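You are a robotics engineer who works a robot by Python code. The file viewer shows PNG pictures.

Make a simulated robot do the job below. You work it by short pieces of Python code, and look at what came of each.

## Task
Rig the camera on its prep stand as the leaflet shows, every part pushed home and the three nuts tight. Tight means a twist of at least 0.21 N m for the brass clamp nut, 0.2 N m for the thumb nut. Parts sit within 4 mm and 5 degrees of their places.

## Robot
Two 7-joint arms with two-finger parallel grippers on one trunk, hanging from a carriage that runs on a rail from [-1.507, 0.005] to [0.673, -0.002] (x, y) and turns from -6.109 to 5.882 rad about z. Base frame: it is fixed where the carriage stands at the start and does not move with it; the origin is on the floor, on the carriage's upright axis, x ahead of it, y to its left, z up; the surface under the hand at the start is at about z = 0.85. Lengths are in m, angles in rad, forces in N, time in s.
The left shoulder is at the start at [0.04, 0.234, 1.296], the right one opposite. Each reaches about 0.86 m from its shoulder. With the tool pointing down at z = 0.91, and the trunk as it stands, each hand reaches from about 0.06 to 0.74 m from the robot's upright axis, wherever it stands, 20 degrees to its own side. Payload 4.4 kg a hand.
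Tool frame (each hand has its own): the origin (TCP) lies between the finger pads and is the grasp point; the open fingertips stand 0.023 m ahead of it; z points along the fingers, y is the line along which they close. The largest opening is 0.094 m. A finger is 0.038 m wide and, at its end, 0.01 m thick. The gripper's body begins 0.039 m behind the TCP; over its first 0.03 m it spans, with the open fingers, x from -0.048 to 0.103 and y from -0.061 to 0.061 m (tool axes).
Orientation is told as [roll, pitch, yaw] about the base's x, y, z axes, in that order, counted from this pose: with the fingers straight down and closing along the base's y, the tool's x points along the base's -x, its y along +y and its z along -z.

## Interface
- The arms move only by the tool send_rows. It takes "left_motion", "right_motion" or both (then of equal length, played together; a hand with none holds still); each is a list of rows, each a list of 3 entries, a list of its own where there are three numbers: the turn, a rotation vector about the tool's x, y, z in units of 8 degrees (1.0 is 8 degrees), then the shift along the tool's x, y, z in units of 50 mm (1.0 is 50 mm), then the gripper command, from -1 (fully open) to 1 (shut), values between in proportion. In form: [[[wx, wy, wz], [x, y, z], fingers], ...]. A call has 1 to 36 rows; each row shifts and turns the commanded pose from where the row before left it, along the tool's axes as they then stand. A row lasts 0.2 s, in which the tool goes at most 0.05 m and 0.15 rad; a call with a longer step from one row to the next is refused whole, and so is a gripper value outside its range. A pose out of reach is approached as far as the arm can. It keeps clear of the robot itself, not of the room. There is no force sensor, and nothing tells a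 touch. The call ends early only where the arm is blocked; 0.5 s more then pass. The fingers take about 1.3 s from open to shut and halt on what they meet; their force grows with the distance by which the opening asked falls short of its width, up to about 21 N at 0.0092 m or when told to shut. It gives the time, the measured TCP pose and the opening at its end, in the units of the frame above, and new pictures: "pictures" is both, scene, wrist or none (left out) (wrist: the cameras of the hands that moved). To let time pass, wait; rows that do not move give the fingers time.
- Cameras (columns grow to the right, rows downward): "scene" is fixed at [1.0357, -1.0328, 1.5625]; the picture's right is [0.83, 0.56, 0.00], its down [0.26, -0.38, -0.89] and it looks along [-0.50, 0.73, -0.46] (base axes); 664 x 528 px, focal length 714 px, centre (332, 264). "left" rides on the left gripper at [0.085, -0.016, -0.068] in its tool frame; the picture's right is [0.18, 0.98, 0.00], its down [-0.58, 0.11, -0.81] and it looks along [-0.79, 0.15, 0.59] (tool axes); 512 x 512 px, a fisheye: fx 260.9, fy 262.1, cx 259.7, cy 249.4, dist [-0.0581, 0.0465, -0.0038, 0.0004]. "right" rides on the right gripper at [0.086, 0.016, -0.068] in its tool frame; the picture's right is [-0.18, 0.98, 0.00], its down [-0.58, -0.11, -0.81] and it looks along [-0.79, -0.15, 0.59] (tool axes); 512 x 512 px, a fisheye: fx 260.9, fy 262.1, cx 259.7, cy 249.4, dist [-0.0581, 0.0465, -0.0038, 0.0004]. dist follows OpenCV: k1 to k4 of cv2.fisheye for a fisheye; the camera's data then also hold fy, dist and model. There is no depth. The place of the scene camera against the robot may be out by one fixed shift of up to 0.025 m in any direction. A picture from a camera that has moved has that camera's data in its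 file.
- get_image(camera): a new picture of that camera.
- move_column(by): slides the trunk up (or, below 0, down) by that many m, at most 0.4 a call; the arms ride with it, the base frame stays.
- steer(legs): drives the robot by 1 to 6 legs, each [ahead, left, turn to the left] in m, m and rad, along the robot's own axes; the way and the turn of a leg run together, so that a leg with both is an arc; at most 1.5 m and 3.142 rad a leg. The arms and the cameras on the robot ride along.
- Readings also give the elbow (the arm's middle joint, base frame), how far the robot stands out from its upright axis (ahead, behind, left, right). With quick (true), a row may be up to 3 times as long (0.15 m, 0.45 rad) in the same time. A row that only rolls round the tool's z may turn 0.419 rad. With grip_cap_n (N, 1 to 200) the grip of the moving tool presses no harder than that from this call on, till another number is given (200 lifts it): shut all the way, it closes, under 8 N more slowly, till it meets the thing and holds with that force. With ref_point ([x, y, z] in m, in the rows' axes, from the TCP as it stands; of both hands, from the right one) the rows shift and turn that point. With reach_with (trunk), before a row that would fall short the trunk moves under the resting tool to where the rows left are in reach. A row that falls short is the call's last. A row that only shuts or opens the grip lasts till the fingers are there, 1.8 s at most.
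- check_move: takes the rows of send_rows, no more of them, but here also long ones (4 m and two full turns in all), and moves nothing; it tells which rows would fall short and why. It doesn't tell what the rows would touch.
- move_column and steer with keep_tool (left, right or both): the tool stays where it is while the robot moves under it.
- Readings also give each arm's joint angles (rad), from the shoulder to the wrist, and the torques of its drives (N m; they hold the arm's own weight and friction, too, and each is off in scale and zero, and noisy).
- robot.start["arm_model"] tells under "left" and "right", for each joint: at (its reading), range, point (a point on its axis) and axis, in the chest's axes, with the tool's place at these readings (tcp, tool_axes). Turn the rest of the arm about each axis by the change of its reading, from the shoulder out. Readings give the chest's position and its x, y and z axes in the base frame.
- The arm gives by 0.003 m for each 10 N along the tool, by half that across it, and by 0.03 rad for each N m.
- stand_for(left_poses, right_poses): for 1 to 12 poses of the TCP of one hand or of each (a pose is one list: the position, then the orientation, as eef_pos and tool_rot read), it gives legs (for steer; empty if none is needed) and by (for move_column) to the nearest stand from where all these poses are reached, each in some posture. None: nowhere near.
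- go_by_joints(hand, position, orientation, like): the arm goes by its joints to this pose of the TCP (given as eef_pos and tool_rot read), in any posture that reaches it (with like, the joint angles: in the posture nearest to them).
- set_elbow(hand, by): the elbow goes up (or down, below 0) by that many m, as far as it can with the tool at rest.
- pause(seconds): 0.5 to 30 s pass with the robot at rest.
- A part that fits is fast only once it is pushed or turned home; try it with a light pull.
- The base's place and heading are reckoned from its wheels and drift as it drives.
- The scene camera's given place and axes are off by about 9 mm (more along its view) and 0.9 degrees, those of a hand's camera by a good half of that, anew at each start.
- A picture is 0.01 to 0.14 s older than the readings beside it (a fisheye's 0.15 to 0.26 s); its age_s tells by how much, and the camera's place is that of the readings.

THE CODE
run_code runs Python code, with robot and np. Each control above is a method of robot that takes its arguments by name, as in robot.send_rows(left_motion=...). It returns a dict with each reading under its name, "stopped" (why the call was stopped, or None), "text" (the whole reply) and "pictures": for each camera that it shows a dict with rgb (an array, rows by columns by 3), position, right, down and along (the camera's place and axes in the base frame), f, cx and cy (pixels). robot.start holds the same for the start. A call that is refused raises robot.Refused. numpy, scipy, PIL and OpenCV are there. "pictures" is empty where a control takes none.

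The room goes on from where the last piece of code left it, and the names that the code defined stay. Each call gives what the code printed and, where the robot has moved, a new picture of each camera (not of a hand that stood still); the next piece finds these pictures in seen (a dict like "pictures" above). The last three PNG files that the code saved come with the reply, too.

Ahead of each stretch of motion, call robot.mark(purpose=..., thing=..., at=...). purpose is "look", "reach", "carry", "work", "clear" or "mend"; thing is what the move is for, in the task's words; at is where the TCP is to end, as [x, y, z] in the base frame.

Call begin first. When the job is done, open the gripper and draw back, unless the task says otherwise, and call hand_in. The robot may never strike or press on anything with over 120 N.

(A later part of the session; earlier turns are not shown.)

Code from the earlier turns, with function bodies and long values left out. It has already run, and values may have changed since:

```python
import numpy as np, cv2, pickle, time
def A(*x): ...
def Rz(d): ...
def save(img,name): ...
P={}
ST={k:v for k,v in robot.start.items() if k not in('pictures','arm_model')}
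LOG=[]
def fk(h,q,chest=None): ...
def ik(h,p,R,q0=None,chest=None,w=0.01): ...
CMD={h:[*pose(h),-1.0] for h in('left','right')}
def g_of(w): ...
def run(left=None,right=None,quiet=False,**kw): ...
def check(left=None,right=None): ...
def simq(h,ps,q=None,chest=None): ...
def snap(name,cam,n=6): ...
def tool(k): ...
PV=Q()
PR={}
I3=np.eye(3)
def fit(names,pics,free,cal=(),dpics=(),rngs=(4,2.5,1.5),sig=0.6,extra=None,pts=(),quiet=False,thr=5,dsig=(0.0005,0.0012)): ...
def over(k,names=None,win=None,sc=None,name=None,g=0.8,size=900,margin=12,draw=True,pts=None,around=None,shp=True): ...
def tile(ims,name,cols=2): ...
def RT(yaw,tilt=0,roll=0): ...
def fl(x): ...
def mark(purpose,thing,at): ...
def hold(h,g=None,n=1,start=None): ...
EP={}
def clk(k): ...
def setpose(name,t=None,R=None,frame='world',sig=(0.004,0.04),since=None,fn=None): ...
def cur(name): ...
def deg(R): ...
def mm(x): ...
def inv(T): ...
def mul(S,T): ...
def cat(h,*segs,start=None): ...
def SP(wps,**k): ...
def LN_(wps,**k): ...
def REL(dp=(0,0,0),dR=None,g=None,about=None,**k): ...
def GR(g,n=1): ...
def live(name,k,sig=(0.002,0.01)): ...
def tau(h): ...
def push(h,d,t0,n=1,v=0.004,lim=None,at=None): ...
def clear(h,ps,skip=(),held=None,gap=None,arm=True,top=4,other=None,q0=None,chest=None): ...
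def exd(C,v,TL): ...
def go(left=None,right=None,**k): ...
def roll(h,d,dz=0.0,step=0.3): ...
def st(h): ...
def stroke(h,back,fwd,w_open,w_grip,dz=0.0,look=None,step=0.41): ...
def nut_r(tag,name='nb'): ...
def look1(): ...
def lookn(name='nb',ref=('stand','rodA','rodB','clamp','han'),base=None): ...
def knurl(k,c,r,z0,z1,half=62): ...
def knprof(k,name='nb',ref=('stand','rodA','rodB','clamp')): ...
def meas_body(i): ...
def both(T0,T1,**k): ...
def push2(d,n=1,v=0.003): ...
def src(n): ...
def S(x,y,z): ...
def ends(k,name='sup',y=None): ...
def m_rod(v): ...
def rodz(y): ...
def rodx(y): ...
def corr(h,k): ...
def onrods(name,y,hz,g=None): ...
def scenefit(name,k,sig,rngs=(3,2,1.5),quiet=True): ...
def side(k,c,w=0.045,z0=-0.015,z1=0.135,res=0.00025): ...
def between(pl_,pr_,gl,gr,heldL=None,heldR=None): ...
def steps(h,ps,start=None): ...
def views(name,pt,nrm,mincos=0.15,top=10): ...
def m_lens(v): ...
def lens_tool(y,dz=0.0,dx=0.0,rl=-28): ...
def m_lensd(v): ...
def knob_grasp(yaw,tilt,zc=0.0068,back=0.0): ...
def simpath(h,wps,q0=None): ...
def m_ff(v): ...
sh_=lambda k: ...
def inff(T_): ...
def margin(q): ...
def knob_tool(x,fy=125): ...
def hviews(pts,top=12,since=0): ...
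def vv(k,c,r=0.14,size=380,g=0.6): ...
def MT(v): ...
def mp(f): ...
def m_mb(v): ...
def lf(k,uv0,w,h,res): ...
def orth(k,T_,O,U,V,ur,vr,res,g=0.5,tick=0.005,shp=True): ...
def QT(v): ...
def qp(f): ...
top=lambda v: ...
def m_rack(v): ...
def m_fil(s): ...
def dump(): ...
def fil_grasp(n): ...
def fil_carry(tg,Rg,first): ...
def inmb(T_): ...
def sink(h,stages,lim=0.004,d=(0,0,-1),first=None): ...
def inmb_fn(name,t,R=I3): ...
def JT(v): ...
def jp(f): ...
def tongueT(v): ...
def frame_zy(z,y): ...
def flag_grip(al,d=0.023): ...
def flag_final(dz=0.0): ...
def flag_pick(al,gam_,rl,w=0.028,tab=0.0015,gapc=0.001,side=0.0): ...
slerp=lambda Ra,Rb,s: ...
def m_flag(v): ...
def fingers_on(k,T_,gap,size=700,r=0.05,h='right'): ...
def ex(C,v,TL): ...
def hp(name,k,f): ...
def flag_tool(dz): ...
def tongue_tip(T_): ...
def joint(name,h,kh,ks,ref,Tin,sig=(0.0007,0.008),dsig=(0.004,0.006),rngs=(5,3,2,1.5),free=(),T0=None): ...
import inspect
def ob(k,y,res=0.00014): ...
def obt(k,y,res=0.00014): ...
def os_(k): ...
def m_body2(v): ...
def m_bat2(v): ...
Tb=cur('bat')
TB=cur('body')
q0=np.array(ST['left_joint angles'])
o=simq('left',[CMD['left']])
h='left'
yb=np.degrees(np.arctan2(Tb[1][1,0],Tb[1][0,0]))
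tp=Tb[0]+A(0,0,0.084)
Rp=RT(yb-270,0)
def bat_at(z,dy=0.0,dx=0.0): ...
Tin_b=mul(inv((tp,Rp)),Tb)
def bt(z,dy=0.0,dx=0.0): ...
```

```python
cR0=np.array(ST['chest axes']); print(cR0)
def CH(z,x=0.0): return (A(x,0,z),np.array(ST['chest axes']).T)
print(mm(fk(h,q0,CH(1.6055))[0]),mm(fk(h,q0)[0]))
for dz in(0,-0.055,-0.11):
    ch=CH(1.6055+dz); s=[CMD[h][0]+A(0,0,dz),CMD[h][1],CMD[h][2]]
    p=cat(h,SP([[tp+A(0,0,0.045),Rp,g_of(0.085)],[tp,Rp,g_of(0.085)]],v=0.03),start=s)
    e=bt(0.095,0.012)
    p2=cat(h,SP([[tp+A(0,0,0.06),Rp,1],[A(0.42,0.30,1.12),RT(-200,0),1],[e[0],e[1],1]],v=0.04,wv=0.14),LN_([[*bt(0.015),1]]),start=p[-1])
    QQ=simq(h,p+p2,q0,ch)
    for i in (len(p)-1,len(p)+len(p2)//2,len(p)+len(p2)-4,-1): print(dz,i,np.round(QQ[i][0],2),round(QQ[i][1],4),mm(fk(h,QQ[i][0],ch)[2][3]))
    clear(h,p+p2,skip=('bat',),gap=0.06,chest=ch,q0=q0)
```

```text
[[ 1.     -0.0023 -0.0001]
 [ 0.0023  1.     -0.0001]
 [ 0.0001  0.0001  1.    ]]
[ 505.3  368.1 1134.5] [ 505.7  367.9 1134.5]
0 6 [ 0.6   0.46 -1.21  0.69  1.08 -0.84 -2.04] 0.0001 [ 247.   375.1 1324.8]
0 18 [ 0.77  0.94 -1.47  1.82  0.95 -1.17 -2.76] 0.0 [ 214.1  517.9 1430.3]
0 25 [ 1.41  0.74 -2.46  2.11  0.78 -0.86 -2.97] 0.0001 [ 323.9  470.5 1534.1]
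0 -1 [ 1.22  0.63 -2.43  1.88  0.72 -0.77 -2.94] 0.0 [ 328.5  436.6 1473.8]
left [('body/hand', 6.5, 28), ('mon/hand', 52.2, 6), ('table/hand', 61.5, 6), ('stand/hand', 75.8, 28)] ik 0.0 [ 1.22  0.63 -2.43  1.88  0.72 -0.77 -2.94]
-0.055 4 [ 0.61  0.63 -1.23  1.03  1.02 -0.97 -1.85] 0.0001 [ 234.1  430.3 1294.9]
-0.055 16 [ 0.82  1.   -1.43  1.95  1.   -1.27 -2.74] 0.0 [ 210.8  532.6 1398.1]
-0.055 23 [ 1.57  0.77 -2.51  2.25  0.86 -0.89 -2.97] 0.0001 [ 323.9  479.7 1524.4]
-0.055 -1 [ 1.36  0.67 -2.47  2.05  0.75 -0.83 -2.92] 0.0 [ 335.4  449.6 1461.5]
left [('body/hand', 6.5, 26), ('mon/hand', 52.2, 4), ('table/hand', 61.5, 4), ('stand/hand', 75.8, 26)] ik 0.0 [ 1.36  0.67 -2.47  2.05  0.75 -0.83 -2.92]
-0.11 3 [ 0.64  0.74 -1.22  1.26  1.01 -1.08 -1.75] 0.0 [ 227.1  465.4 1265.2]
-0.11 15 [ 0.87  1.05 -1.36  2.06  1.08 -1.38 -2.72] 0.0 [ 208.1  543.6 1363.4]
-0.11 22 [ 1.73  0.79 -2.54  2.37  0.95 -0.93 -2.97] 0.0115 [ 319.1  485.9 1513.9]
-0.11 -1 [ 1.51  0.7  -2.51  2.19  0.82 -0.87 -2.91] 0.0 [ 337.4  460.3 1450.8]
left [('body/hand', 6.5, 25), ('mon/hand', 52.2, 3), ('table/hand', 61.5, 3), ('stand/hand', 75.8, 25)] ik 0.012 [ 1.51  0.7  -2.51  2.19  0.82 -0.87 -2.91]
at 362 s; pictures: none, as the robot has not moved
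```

```python
for tl in(-25,-35):
  Rp=RT(yb-270,tl); Tin_b=mul(inv((tp,Rp)),Tb)
  for dz in(0,-0.11):
    ch=CH(1.6055+dz); s=[CMD[h][0]+A(0,0,dz),CMD[h][1],CMD[h][2]]
    p=cat(h,SP([[tp+A(0,0,0.045),Rp,g_of(0.085)],[tp,Rp,g_of(0.085)]],v=0.03),start=s)
    e=bt(0.095,0.012)
    p2=cat(h,SP([[tp+A(0,0,0.06),Rp,1],[A(0.42,0.30,1.12),RT(-200,tl),1],[e[0],e[1],1]],v=0.04,wv=0.14),LN_([[*bt(0.015),1]]),start=p[-1])
    QQ=simq(h,p+p2,q0,ch)
    for i in (len(p)-1,len(p)+len(p2)//2,len(p)+len(p2)-4,-1): print(tl,dz,i,np.round(QQ[i][0],2),round(QQ[i][1],4),mm(fk(h,QQ[i][0],ch)[2][3]))
    clear(h,p+p2,skip=('bat',),gap=0.06,chest=ch,q0=q0)
    if dz==0: check(left=p+p2)
```

```text
-25 0 6 [ 0.55  0.5  -1.33  0.9   0.37 -0.84 -1.35] 0.0001 [ 226.2  385.8 1316. ]
-25 0 18 [ 0.84  1.07 -1.72  1.91  0.56 -0.63 -2.44] 0.0 [ 193.8  546.8 1463.8]
-25 0 25 [ 1.41  0.87 -2.54  2.06  0.61 -0.32 -2.97] 0.0293 [ 288.7  508.7 1539.8]
-25 0 -1 [ 1.2   0.76 -2.46  1.82  0.58 -0.23 -2.96] 0.0 [ 298.5  477.3 1480.5]
left [('body/hand', 4.0, 28), ('table/hand', 55.7, 6), ('mon/hand', 55.9, 6), ('stand/hand', 71.3, 28)] ik 0.029 [ 1.2   0.76 -2.46  1.82  0.58 -0.23 -2.96]
every row is in reach
-25 -0.11 4 [ 0.6   0.74 -1.3   1.41  0.42 -1.14 -1.32] 0.0 [ 216.   463.3 1254.7]
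-25 -0.11 16 [ 0.87  1.21 -1.5   2.17  0.78 -0.85 -2.58] 0.0 [ 164.9  574.  1393.8]
-25 -0.11 23 [ 1.65  0.97 -2.54  2.35  0.74 -0.53 -2.97] 0.1097 [ 269.7  532.1 1488.7]
-25 -0.11 -1 [ 1.48  0.88 -2.54  2.15  0.66 -0.38 -2.97] 0.0317 [ 290.5  510.6 1446.8]
left [('body/hand', 4.0, 26), ('table/hand', 55.7, 4), ('mon/hand', 55.9, 4), ('stand/hand', 71.3, 26)] ik 0.11 [ 1.48  0.88 -2.54  2.15  0.66 -0.38 -2.97]
-35 0 6 [ 0.53  0.47 -1.36  0.9   0.11 -0.9  -1.14] 0.0001 [ 221.6  376.  1308.2]
-35 0 18 [ 0.85  1.09 -1.8   1.91  0.19 -0.47 -2.12] 0.0 [ 187.4  551.9 1468.6]
-35 0 25 [ 1.38  0.91 -2.54  2.    0.56 -0.09 -2.97] 0.035 [ 274.9  519.3 1534.2]
-35 0 -1 [ 1.17  0.79 -2.45  1.76  0.54  0.   -2.97] 0.0 [ 286.3  486.9 1475.1]
left [('body/hand', 2.4, 28), ('body/arm', 49.0, 6), ('mon/hand', 54.6, 6), ('table/hand', 54.8, 6)] ik 0.035 [ 1.17  0.79 -2.45  1.76  0.54  0.   -2.97]
left hand would fall short: row 26 (row 26: joint 3, 7 at its end (1 is at the shoulder); short by 0.005 m and 0.052 rad; another posture of the arm reaches the last pose; with reach_with the robot looks for a place from which the rows are in reach)
-35 -0.11 5 [ 0.58  0.71 -1.34  1.42  0.21 -1.21 -1.19] 0.0 [ 214.   456.  1246.5]
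-35 -0.11 17 [ 0.9   1.26 -1.61  2.18  0.55 -0.64 -2.41] 0.0001 [ 153.7  580.8 1404. ]
-35 -0.11 24 [ 1.61  1.03 -2.54  2.31  0.65 -0.33 -2.97] 0.1346 [ 251.4  544.8 1477. ]
-35 -0.11 -1 [ 1.44  0.93 -2.54  2.1   0.59 -0.16 -2.97] 0.0432 [ 275.   522.6 1439.8]
left [('body/hand', 2.4, 27), ('body/arm', 54.1, 5), ('mon/hand', 54.6, 5), ('table/hand', 54.8, 5)] ik 0.135 [ 1.44  0.93 -2.54  2.1   0.59 -0.16 -2.97]
at 362 s; pictures: scene
```

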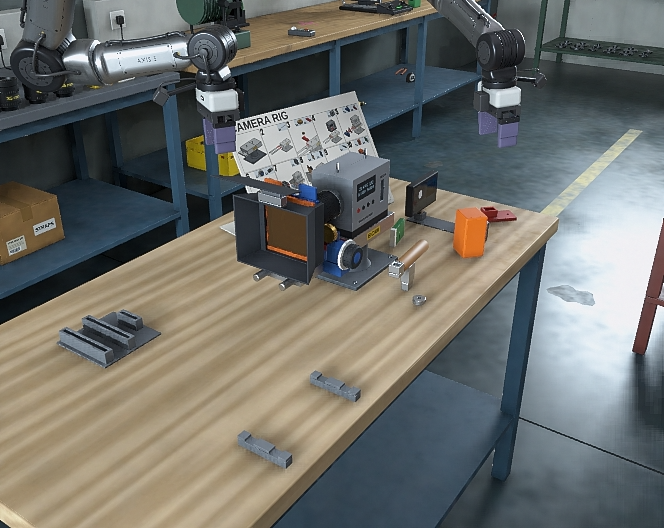

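```python
for tl in(-20,-33):
  Rp=RT(yb-270,tl); Tin_b=mul(inv((tp,Rp)),Tb)
  for dz in(0,-0.06):
    ch=CH(1.6055+dz); s=[CMD[h][0]+A(0,0,dz),CMD[h][1],CMD[h][2]]
    p=cat(h,SP([[tp+A(0,0,0.045),Rp,g_of(0.085)],[tp,Rp,g_of(0.085)]],v=0.03),start=s)
    e=bt(0.095,0.012)
    p2=cat(h,SP([[tp+A(0,0,0.06),Rp,1],[A(0.46,0.33,1.10),RT(-60,tl),1],[A(0.40,0.29,1.15),RT(15,tl),1],[e[0],e[1],1]],v=0.04,wv=0.14),LN_([[*bt(0.015),1]]),start=p[-1])
    QQ=simq(h,p+p2,q0,ch)
    for i in (len(p)-1,len(p)+len(p2)//2,len(p)+len(p2)-4,-1): print(tl,dz,i,np.round(QQ[i][0],2),round(QQ[i][1],4),mm(fk(h,QQ[i][0],ch)[2][3]))
    clear(h,p+p2,skip=('bat',),gap=0.06,chest=ch,q0=q0,top=6)
    print(len(p),len(p2))
    if dz==0: check(left=(p+p2)[:36]); check(left=(p+p2)[1::2]) 
```

```text
-20 0 6 [ 0.56  0.5  -1.31  0.89  0.51 -0.81 -1.47] 0.0001 [ 229.3  388.2 1319.3]
-20 0 23 [ 0.39  0.62 -0.66  1.56  0.83 -1.86  0.34] 0.0 [ 183.4  436.  1322.5]
-20 0 36 [-0.24  0.33 -0.06  2.07  0.65 -1.71  1.84] 0.0 [ -13.5  352.3 1252.8]
-20 0 -1 [-0.24  0.28 -0.11  1.84  0.59 -1.5   1.73] 0.0 [ -15.5  334.3 1247.6]
left [('body/hand', 4.0, 39), ('leaflet/arm', 53.3, 39), ('mon/hand', 56.0, 6), ('table/hand', 56.4, 6), ('stand/hand', 72.6, 39), ('body/arm', 85.4, 6)] ik 0.0 [-0.24  0.28 -0.11  1.84  0.59 -1.5   1.73]
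7 33
every row is in reach
every row is in reach
-20 -0.06 4 [ 0.58  0.65 -1.3   1.2   0.51 -0.99 -1.41] 0.0 [ 221.3  437.2 1285.9]
-20 -0.06 21 [ 0.43  0.68 -0.65  1.7   0.93 -1.97  0.42] 0.0 [ 190.6  454.3 1280.3]
-20 -0.06 34 [-0.19  0.44 -0.09  2.22  0.78 -1.79  2.02] 0.0 [   6.2  391.5 1205.9]
-20 -0.06 -1 [-0.23  0.4  -0.17  2.02  0.67 -1.59  1.91] 0.0 [  -8.   373.9 1200. ]
left [('body/hand', 4.0, 37), ('leaflet/arm', 8.8, 37), ('mon/hand', 56.0, 4), ('table/hand', 56.4, 4), ('stand/hand', 72.6, 37), ('body/arm', 88.8, 4)] ik 0.0 [-0.23  0.4  -0.17  2.02  0.67 -1.59  1.91]
5 33
-33 0 6 [ 0.53  0.48 -1.35  0.9   0.16 -0.88 -1.18] 0.0001 [ 222.3  378.5 1309.8]
-33 0 23 [ 0.52  0.6  -0.81  1.39  0.97 -1.98  0.35] 0.0 [ 219.   425.6 1335.7]
-33 0 36 [-0.25  0.48 -0.1   2.    0.99 -1.5   1.85] 0.0 [ -11.7  405.  1274.8]
-33 0 -1 [-0.23  0.41 -0.17  1.77  0.93 -1.36  1.71] 0.0 [  -8.3  379.4 1262.3]
left [('body/hand', 2.7, 39), ('body/arm', 53.6, 6), ('table/hand', 54.9, 6), ('mon/hand', 55.0, 6), ('leaflet/arm', 64.3, 39), ('stand/hand', 69.9, 39)] ik 0.0 [-0.23  0.41 -0.17  1.77  0.93 -1.36  1.71]
7 33
every row is in reach
every row is in reach
-33 -0.06 5 [ 0.55  0.63 -1.34  1.22  0.2  -1.07 -1.2 ] 0.0 [ 216.3  428.4 1275.9]
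-33 -0.06 22 [ 0.66  0.73 -0.98  1.55  1.21 -1.97  0.51] 0.0 [ 237.5  463.6 1322.2]
-33 -0.06 35 [-0.1   0.92 -0.43  2.16  1.2  -1.19  2.19] 0.0 [  46.2  523.9 1306.1]
-33 -0.06 -1 [-0.1   0.8  -0.52  1.96  1.12 -1.11  2.05] 0.0 [  40.7  491.8 1271.8]
left [('body/hand', 2.7, 38), ('table/hand', 54.9, 5), ('mon/hand', 55.0, 5), ('body/arm', 57.4, 5), ('stand/hand', 69.9, 38), ('leaflet/arm', 75.8, 38)] ik 0.0 [-0.1   0.8  -0.52  1.96  1.12 -1.11  2.05]
6 33
at 362 s; pictures: scene
```

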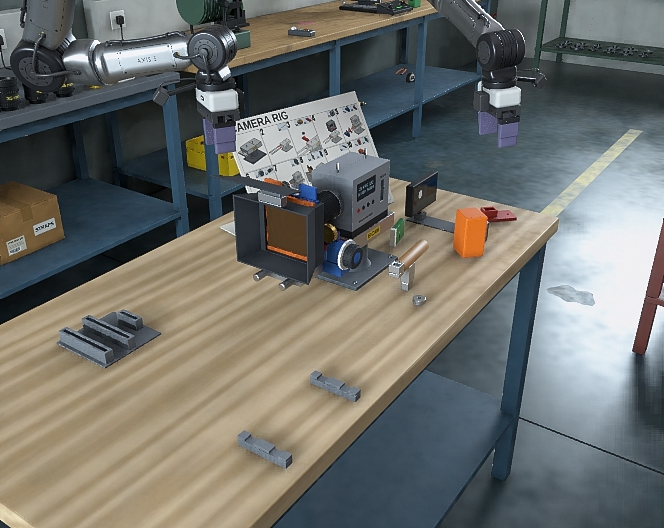

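```python
tl=-33; Rp=RT(yb-270,tl); tp=Tb[0]+Tb[1]@A(0,0.005,0.081)
dT,dR=corr(h,'l50'); print(mm(dT),deg(dR))
g=g_of(0.088)
p=cat(h,SP([[tp-dT+A(0,0,0.055)-Rp[:,2]*0.01,Rp,g],[tp-dT,Rp,g]],v=0.03,wv=0.12))
clear(h,p,top=5); print(len(p))
mark('reach','battery',tp)
go(left=p)
snap('l51','left'); snap('s67','scene')
fit(['bat'],['l51'],[],dpics=['l51'],rngs=(8,5,3,1.5),dsig=(0.004,0.008))
dT,dR=corr(h,'l51'); print(mm(dT),deg(dR)); e=mul(inv(tool('l51')),Tb); print(mm(e[0]),deg(e[1]@(Rp.T@Tb[1]).T), mm(Tb[1].T@(tool('l51')[0]-Tb[0])))
save(over('l51',['bat'],size=800),'a.png')
```

```text
[ 1.1 -1.6  1.7] [-0.13  0.17  0.16]
left [('bat/hand', 14.3, 7), ('body/hand', 32.6, 7), ('mon/hand', 46.5, 7), ('body/arm', 49.5, 7), ('table/hand', 50.2, 7)] ik 0.0 [ 0.52  0.47 -1.35  0.89  0.15 -0.88 -1.17]
8
t 365.2 chest [0.0005, -0.0002, 1.6055]
left pos [0.4777 0.3412 0.9318] err mm [ 2.  -0.2  0.9] deg [ 0.11  0.03 -0.02] gap 0.0877 
   q [0.525, 0.464, -1.351, 0.887, 0.154, -0.88, -1.176] tau [14.86, 5.43, 6.81, 1.57, -0.4, -0.03, -0.04] elbow [0.2222, 0.3737, 1.3062]

l51 [ 0.3 -1.  -1.1 -1.6  2.2  2.7]; n {'l51': 39} rms 0.44
[ 2.  -1.2 -0.3] [-0.03  0.23  0.02]
[-39.4  -0.2  68.6] [-0.13  0.17 -0.07] [-0.4  4.1 79.1]
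at 365 s; pictures: scene, left, a.png
```

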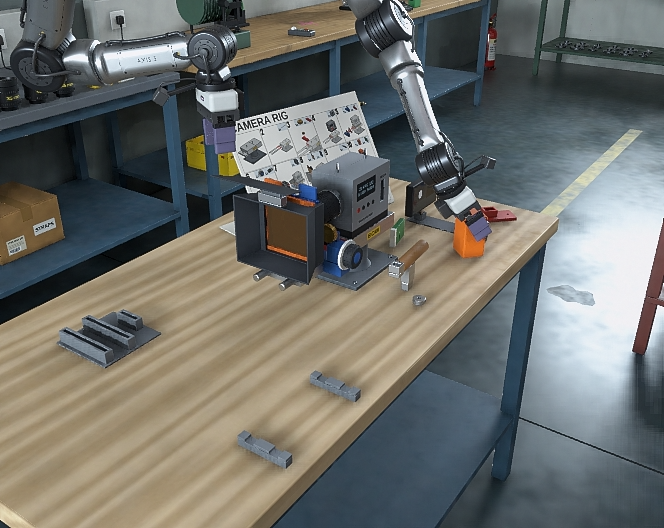

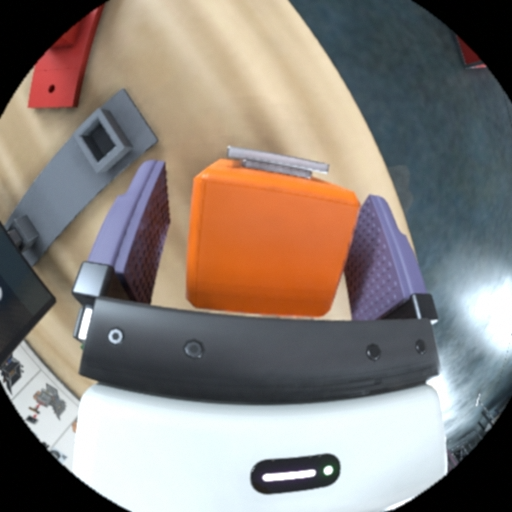

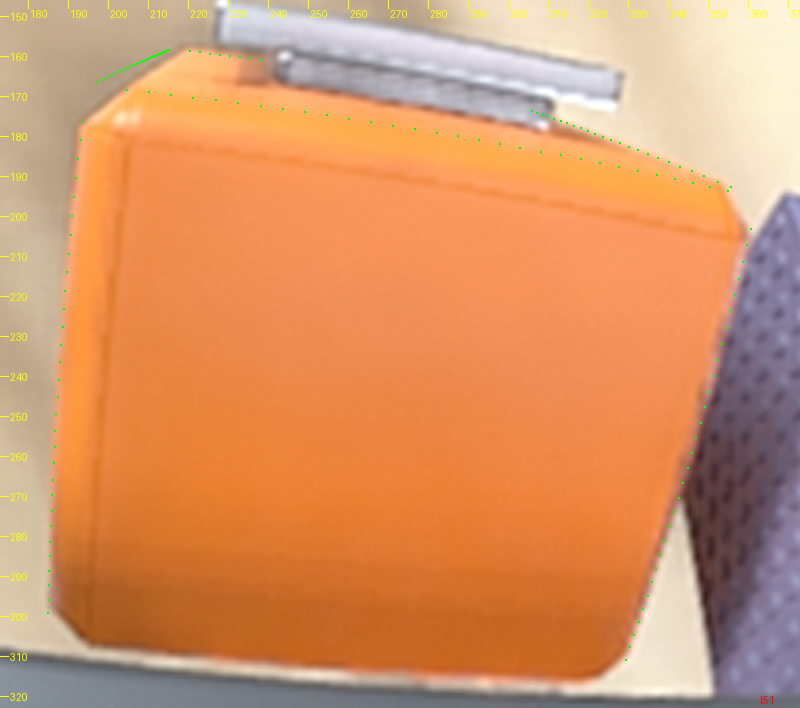

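```python
run(left=hold(h,1.0),quiet=True); t0=tau(h); st(h)
mark('carry','battery',bt(0.095,0.012)[0])
go(left=cat(h,REL((0,0,0.03),v=0.02)),quiet=True); st(h)
snap('l52','left'); snap('s68','scene')
Tin_b=mul(inv(tool('l51')),Tb)
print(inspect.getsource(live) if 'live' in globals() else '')
f=setpose('bat',*Tin_b,frame='left',sig=(0.002,0.02),since=clk('l52')-0.3)
save(over('l52',['bat'],size=800),'a.png')
```

```text
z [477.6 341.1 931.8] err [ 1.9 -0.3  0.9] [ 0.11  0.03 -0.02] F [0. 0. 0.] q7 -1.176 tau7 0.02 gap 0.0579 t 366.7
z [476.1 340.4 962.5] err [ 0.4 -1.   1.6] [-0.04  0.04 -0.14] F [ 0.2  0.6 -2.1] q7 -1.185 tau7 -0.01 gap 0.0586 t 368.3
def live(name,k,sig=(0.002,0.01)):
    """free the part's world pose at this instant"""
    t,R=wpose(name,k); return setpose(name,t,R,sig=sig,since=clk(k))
at 368 s; pictures: scene, left, a.png
```

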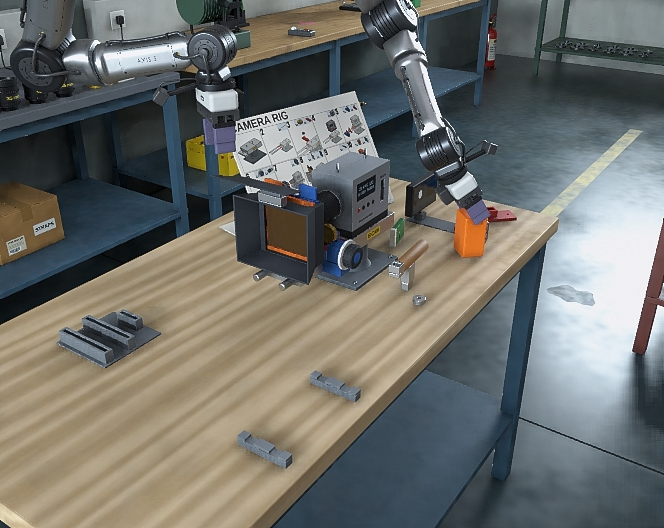

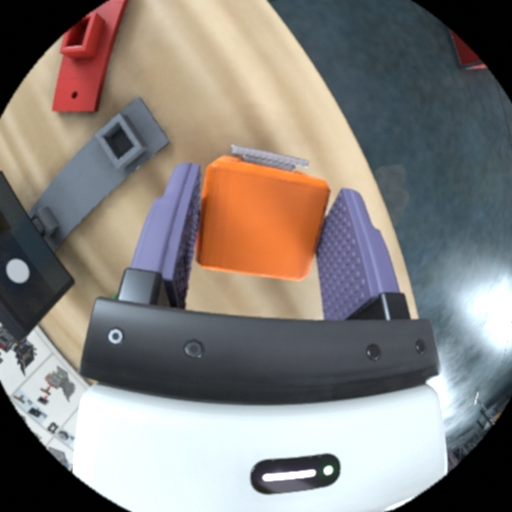

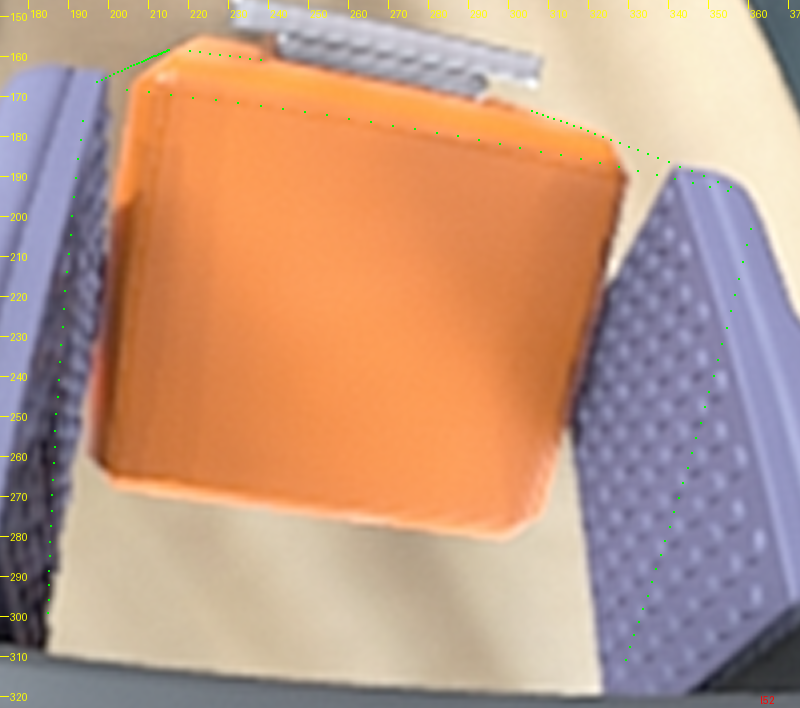

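```python
EP['bat'].pop()
print(type(LOG),len(LOG)); print(str(LOG[-1])[:1500])
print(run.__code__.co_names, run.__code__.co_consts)
import linecache
hits=[(k,l.strip()[:200]) for k,v in linecache.cache.items() if k.startswith('code') and len(v)>2 for l in v[2] if 'grip_cap' in l]
print(hits[-10:]); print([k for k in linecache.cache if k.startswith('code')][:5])
```

```text
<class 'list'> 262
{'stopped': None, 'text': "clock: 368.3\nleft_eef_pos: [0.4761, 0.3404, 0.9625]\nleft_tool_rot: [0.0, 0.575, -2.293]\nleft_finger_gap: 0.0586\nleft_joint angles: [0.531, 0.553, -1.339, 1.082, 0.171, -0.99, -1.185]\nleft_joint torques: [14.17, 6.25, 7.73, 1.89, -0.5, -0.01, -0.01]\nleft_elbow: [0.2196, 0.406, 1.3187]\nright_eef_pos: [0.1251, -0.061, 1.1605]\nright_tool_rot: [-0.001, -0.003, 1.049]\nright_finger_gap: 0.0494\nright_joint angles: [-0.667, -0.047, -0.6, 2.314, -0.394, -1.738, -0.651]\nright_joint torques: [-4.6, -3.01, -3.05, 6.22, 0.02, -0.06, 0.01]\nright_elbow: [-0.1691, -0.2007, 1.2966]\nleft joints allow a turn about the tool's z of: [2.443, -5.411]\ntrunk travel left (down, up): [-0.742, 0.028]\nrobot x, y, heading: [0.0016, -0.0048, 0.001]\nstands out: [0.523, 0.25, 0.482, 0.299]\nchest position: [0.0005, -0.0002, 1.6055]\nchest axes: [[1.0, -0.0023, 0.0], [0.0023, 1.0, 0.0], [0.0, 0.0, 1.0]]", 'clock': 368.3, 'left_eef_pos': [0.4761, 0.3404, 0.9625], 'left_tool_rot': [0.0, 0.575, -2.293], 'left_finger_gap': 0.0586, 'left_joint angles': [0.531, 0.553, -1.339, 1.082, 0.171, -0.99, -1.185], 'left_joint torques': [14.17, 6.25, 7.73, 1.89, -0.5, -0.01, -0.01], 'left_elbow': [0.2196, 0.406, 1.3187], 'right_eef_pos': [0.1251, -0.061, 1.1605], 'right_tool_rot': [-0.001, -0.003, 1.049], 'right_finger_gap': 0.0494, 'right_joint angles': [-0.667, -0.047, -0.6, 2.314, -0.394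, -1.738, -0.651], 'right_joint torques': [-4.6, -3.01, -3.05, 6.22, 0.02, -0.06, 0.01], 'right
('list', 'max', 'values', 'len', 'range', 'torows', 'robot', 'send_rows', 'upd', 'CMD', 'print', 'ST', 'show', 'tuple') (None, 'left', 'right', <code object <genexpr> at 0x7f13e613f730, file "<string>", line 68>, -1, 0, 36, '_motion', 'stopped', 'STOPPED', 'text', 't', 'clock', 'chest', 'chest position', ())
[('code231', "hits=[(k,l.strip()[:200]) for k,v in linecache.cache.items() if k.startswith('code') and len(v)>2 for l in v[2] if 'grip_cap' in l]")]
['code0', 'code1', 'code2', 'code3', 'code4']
at 368 s; pictures: none, as the robot has not moved
```

```python
print(CMD['left'][2])
for L in LOG[-4:]:
    print(L['clock'],L.get('left_eef_pos'),L.get('left_finger_gap'),L.get('left_joint torques'))
snap('l53','left'); r=robot.get_image(camera='scene'); print(r['left_finger_gap'] if 'left_finger_gap' in r else r['text'][:300])
c=Tb[0]+A(0,0,0.06)
tile([over(k,['bat'],around=(c,0.08),size=500) for k in('s66','s67','s68')],'a.png',3)
save(over('l53',['bat'],win=(120,120,400,330),size=1100,g=0.7),'b.png')
```

```text
1.0
362.4 [0.5046, 0.3682, 1.1337] 0.0794 [16.43, 9.16, 10.52, 2.07, -0.17, 0.14, -0.01]
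365.2 [0.4777, 0.3412, 0.9318] 0.0877 [14.86, 5.43, 6.81, 1.57, -0.4, -0.03, -0.04]
366.7 [0.4776, 0.3411, 0.9318] 0.0579 [14.23, 6.14, 6.5, 1.32, -0.49, -0.07, 0.02]
368.3 [0.4761, 0.3404, 0.9625] 0.0586 [14.17, 6.25, 7.73, 1.89, -0.5, -0.01, -0.01]
taken
at 368 s; pictures: a.png, b.png
```

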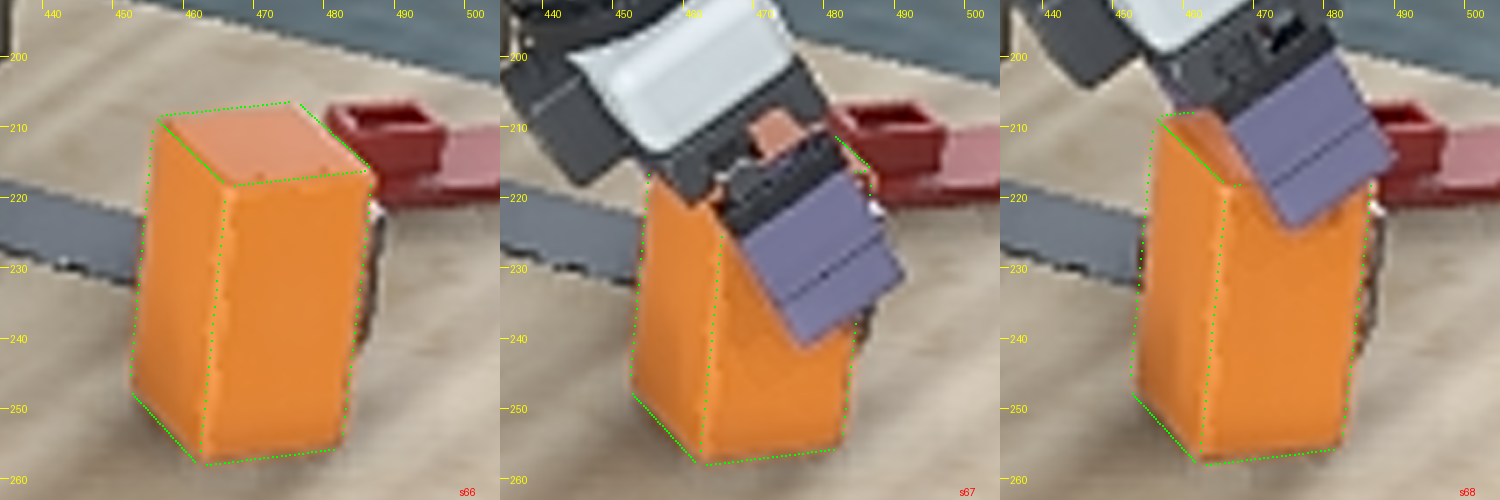

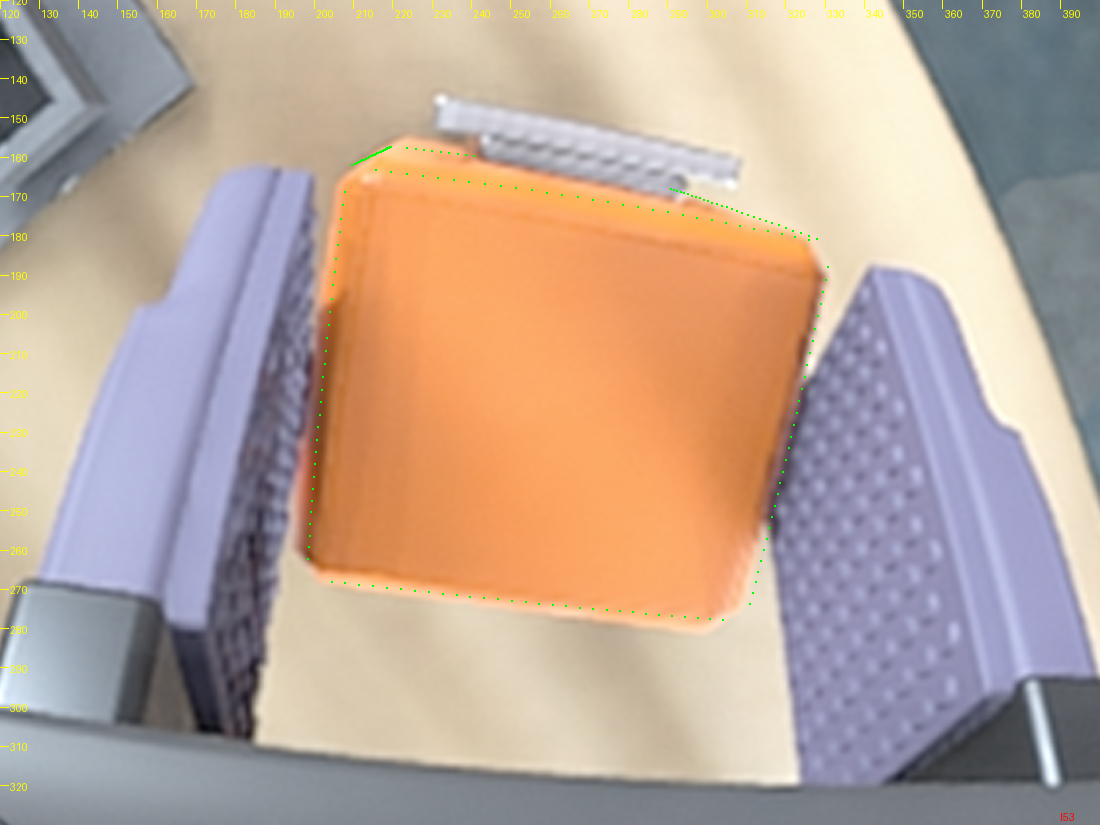

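```python
last={'left':None,'right':None}
for L in LOG:
    for hh in last:
        g_=L.get(hh+'_finger_gap')
        if g_ is not None and(last[hh] is None or abs(g_-last[hh])>0.0009): print(hh[0],L['clock'],round(g_*1000,1),end=' | '); last[hh]=g_
print()
print(PV.nb_r if hasattr(PV,'nb_r') else [k for k in PR if k.startswith('nb')])
ims=[orth(k,Tb,(0,0,z),(1,0,0),(0,1,0),(-0.045,0.045),(-0.04,0.03),0.00012,g=0.8) for k in('l51','l53') for z in(0.0965,0.093)]
tile(ims,'a.png')
for k in('l51','l53'): print(mm(Tb[1].T@(P[k]['position']-Tb[0])), mm(Tb[1].T@(tool(k)[0]-Tb[0])))
```

```text
l 2.4 94.1 | r 2.4 94.1 | l 20.4 23.9 | r 20.4 23.7 | l 21.3 5.8 | r 21.3 5.7 | l 26.7 33.4 | r 26.7 33.3 | l 29.8 94.3 | r 31.6 14.0 | r 46.5 31.9 | r 51.1 13.7 | r 60.4 32.1 | l 64.1 50.4 | r 64.1 93.9 | l 65.3 42.1 | l 66.7 28.2 | r 66.7 87.5 | l 71.0 0.0 | l 74.4 44.3 | l 79.3 38.4 | r 79.3 94.0 | l 80.3 27.8 | l 98.2 36.8 | l 102.9 28.2 | l 107.2 41.8 | l 110.7 36.8 | l 114.7 28.4 | l 118.6 37.3 | l 122.7 28.4 | l 126.9 37.0 | l 131.0 28.3 | l 135.3 37.6 | l 139.4 28.1 | l 143.5 37.4 | l 148.0 28.1 | l 153.1 37.0 | l 156.0 27.5 | l 165.0 28.5 | l 171.8 50.1 | r 171.8 50.1 | l 173.3 22.1 | r 173.3 22.4 | l 174.3 5.6 | r 174.3 5.5 | l 192.4 39.8 | r 192.4 38.8 | l 196.1 79.7 | r 196.1 93.7 | r 200.0 87.2 | r 210.0 94.0 | r 212.9 60.0 | r 214.1 50.1 | r 215.1 33.8 | l 226.3 58.0 | r 226.3 47.9 | r 230.6 79.9 | r 232.0 72.2 | r 233.4 57.5 | l 234.2 67.4 | l 240.3 79.4 | r 247.5 72.4 | r 252.1 66.4 | r 253.4 58.6 | r 254.8 42.9 | r 258.4 0.2 | r 260.4 66.3 | r 261.6 52.3 | r 262.9 42.8 | r 279.5 57.9 | r 283.1 16.1 | r 287.9 2.7 | r 299.2 9.9 | r 300.5 3.0 | r 305.8 13.9 | r 310.5 25.7 | r 311.4 18.0 | r 312.1 5.6 | r 321.8 17.9 | r 324.6 25.6 | r 325.7 17.6 | r 326.4 5.7 | r 336.7 15.5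 | r 341.0 28.0 | r 344.2 6.5 | r 345.7 1.8 | r 358.7 13.0 | r 362.4 49.4 | l 365.2 87.7 | l 366.7 57.9 | 
0.01491999260600666
[ 16.8 -30.7 175.4] [-0.4  4.1 79.1]
[ 18.2 -30.5 208. ] [  0.9   4.3 111.7]
at 368 s; pictures: a.png
```

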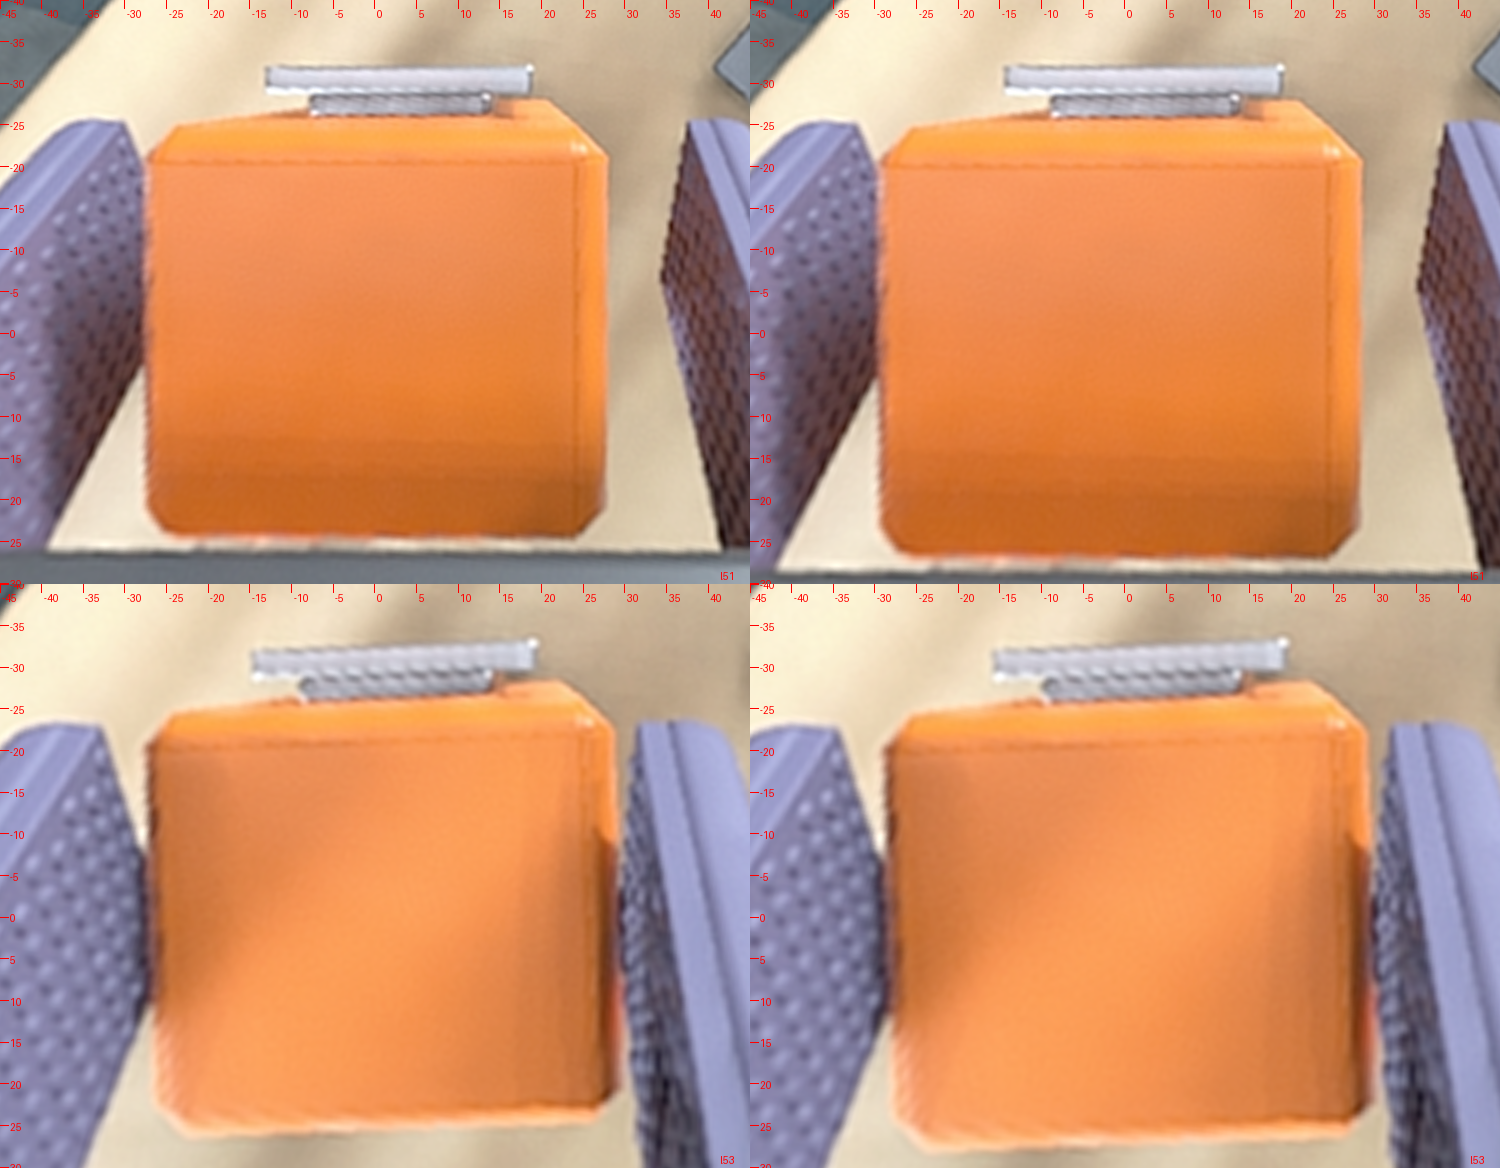

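```python
f=setpose('bat',*Tb,sig=(0.002,0.05),since=clk('l52')-0.3)
fit(['bat'],['l53','s68'],[f],rngs=(5,3,1.5)); Tb2=cur('bat'); print(mm(Tb2[0]-Tb[0]),deg(Tb2[1]@Tb[1].T))
yb2=np.degrees(np.arctan2(Tb2[1][1,0],Tb2[1][0,0]))
Rp=RT(yb2-270,-33); tp=A(Tb2[0][0],Tb2[0][1],0.8515)+Rz(yb2)@A(0,0.004,0.074)
dT=A(0.0015,-0.0011,-0.0003); g=g_of(0.076)
p=cat(h,GR(g),LN_([[tp-dT,Rp,g]],v=0.02))
clear(h,[(a+dT,b,c) for a,b,c in p],top=4)
```

```text
bat1_x=0.9(0.5) bat1_y=0.0(0.5) bat1_z=0.6(0.2) bat1_rx=-11.0(6.2) bat1_ry=-15.2(6.0) bat1_rz=-37.3(4.3)
n {'l53': 54, 's68': 57} rms 0.47
[0.9 0.  0.6] [-0.63 -0.87 -2.14]
left [('bat/hand', 8.4, 1), ('body/hand', 33.5, 1), ('mon/hand', 44.8, 2), ('table/hand', 44.9, 2)] ik 0.0 [ 0.52  0.46 -1.36  0.86  0.14 -0.84 -1.19]
at 368 s; pictures: none, as the robot has not moved
```

```python
mark('mend','battery',tp)
go(left=p,quiet=True); snap('l54','left')
t0=tau(h); st(h)
run(left=hold(h,1.0),quiet=True); st(h); snap('l55','left'); st(h)
push(h,(0,0,0.003),t0,n=3,v=0.004)
snap('l56','left'); snap('s69','scene')
tile([over(k,['bat'],win=(140,120,400,330),size=500,g=0.7) for k in('l54','l55','l56')]+[over('s69',['bat'],around=(c,0.08),size=500)],'a.png',2)
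```

```text
z [476.6 340.1 927.6] err [-0.1 -1.6  1.8] [-0.02  0.15  0.34] F [0. 0. 0.] q7 -1.192 tau7 -0.04 gap 0.0764 t 369.9
z [476.6 340.1 927.7] err [-0.1 -1.6  1.9] [-0.02  0.15  0.34] F [-0.7 -0.2  1.3] q7 -1.192 tau7 -0.02 gap 0.0579 t 371.1
z [476.6 340.1 927.7] err [-0.1 -1.6  1.9] [-0.02  0.15  0.34] F [-0.7 -0.2  1.3] q7 -1.192 tau7 -0.02 gap 0.0579 t 371.1
pos [477.1 339.9 927.2] err [ 0.4 -1.8 -1.6] [0.02 0.18 0.26] F [-1.9 -0.3 -1.9] gap 0.0579
pos [476.4 340.6 931.5] err [-0.3 -1.1 -0.3] [-0.02  0.15  0.34] F [-2.1 -0.6 -0.6] gap 0.0579
pos [477.6 339.9 938. ] err [ 0.9 -1.8  3.2] [-0.02  0.15  0.34] F [-0.7  0.4 -3.3] gap 0.0579
at 373 s; pictures: scene, left, a.png
```

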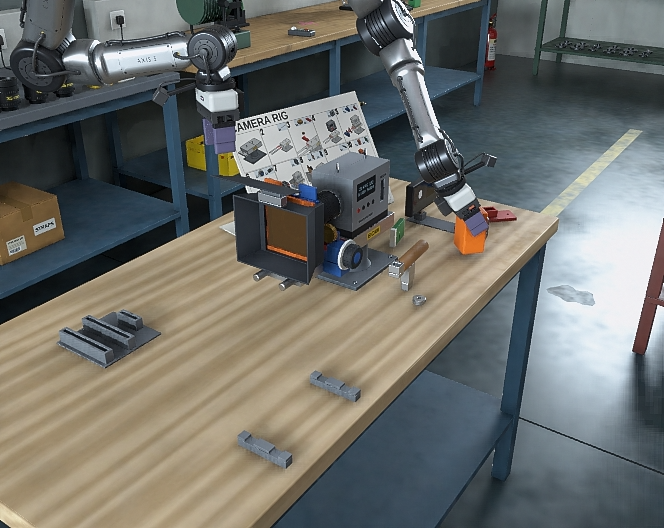

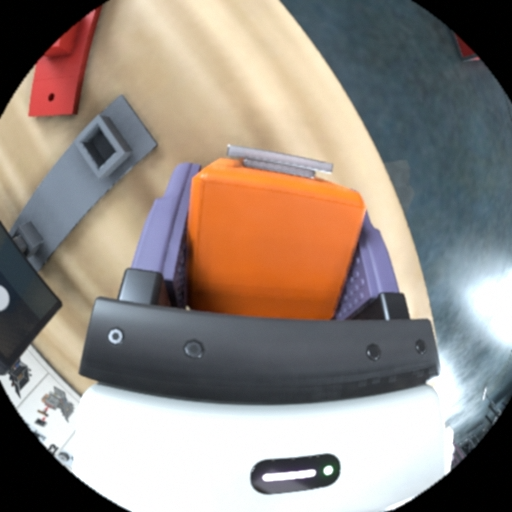

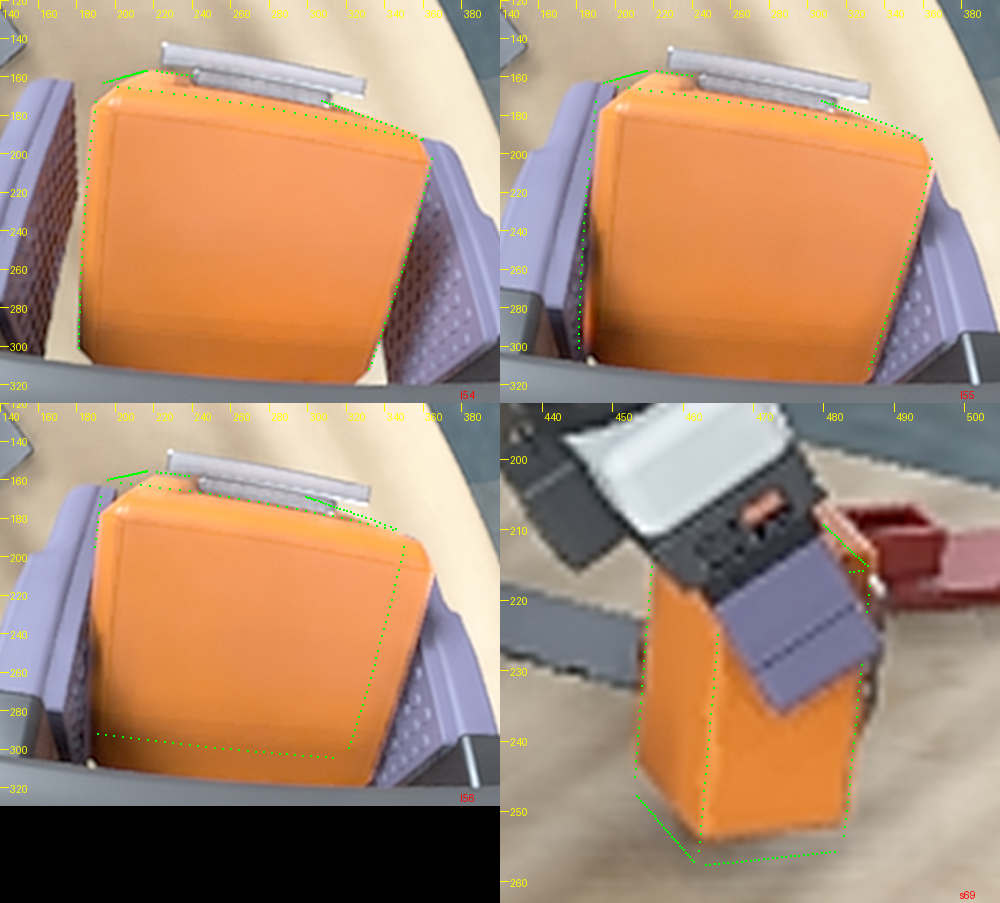

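```python
mark('carry','battery',bt(0.095,0.012)[0])
go(left=cat(h,REL((0,0,0.012),v=0.006)),quiet=True); st(h)
snap('l57','left'); snap('s70','scene')
import cv2
def shift(ka,kb,win):
    x0,y0,x1,y1=win; a,b=[P[k]['rgb'][y0:y1,x0:x1].astype(np.float32) for k in(ka,kb)]
    a,b=[(im[...,0]-im[...,2]) for im in(a,b)]; W=np.eye(2,3,dtype=np.float32)
    cv2.findTransformECC(a,b,W,cv2.MOTION_AFFINE,(3,100,1e-6),None,1); return np.round(W,3)
print(shift('l55','l56',(180,140,370,300))); print(shift('l56','l57',(180,140,370,300)))
tile([over(k,[],win=(140,120,400,330),size=500,g=0.7) for k in('l55','l56','l57')],'a.png',3)
```

```text
z [476.7 337.3 947.4] err [-0.  -4.4  0.6] [-0.02  0.15  0.34] F [-1.9 -0.4 -2.5] q7 -1.201 tau7 0.0 gap 0.0579 t 373.8
[[ 0.999  0.01  -0.453]
 [ 0.002  0.984  0.307]]
[[ 1.     0.003 -0.227]
 [ 0.001  0.99   0.309]]
at 374 s; pictures: scene, left, a.png
```

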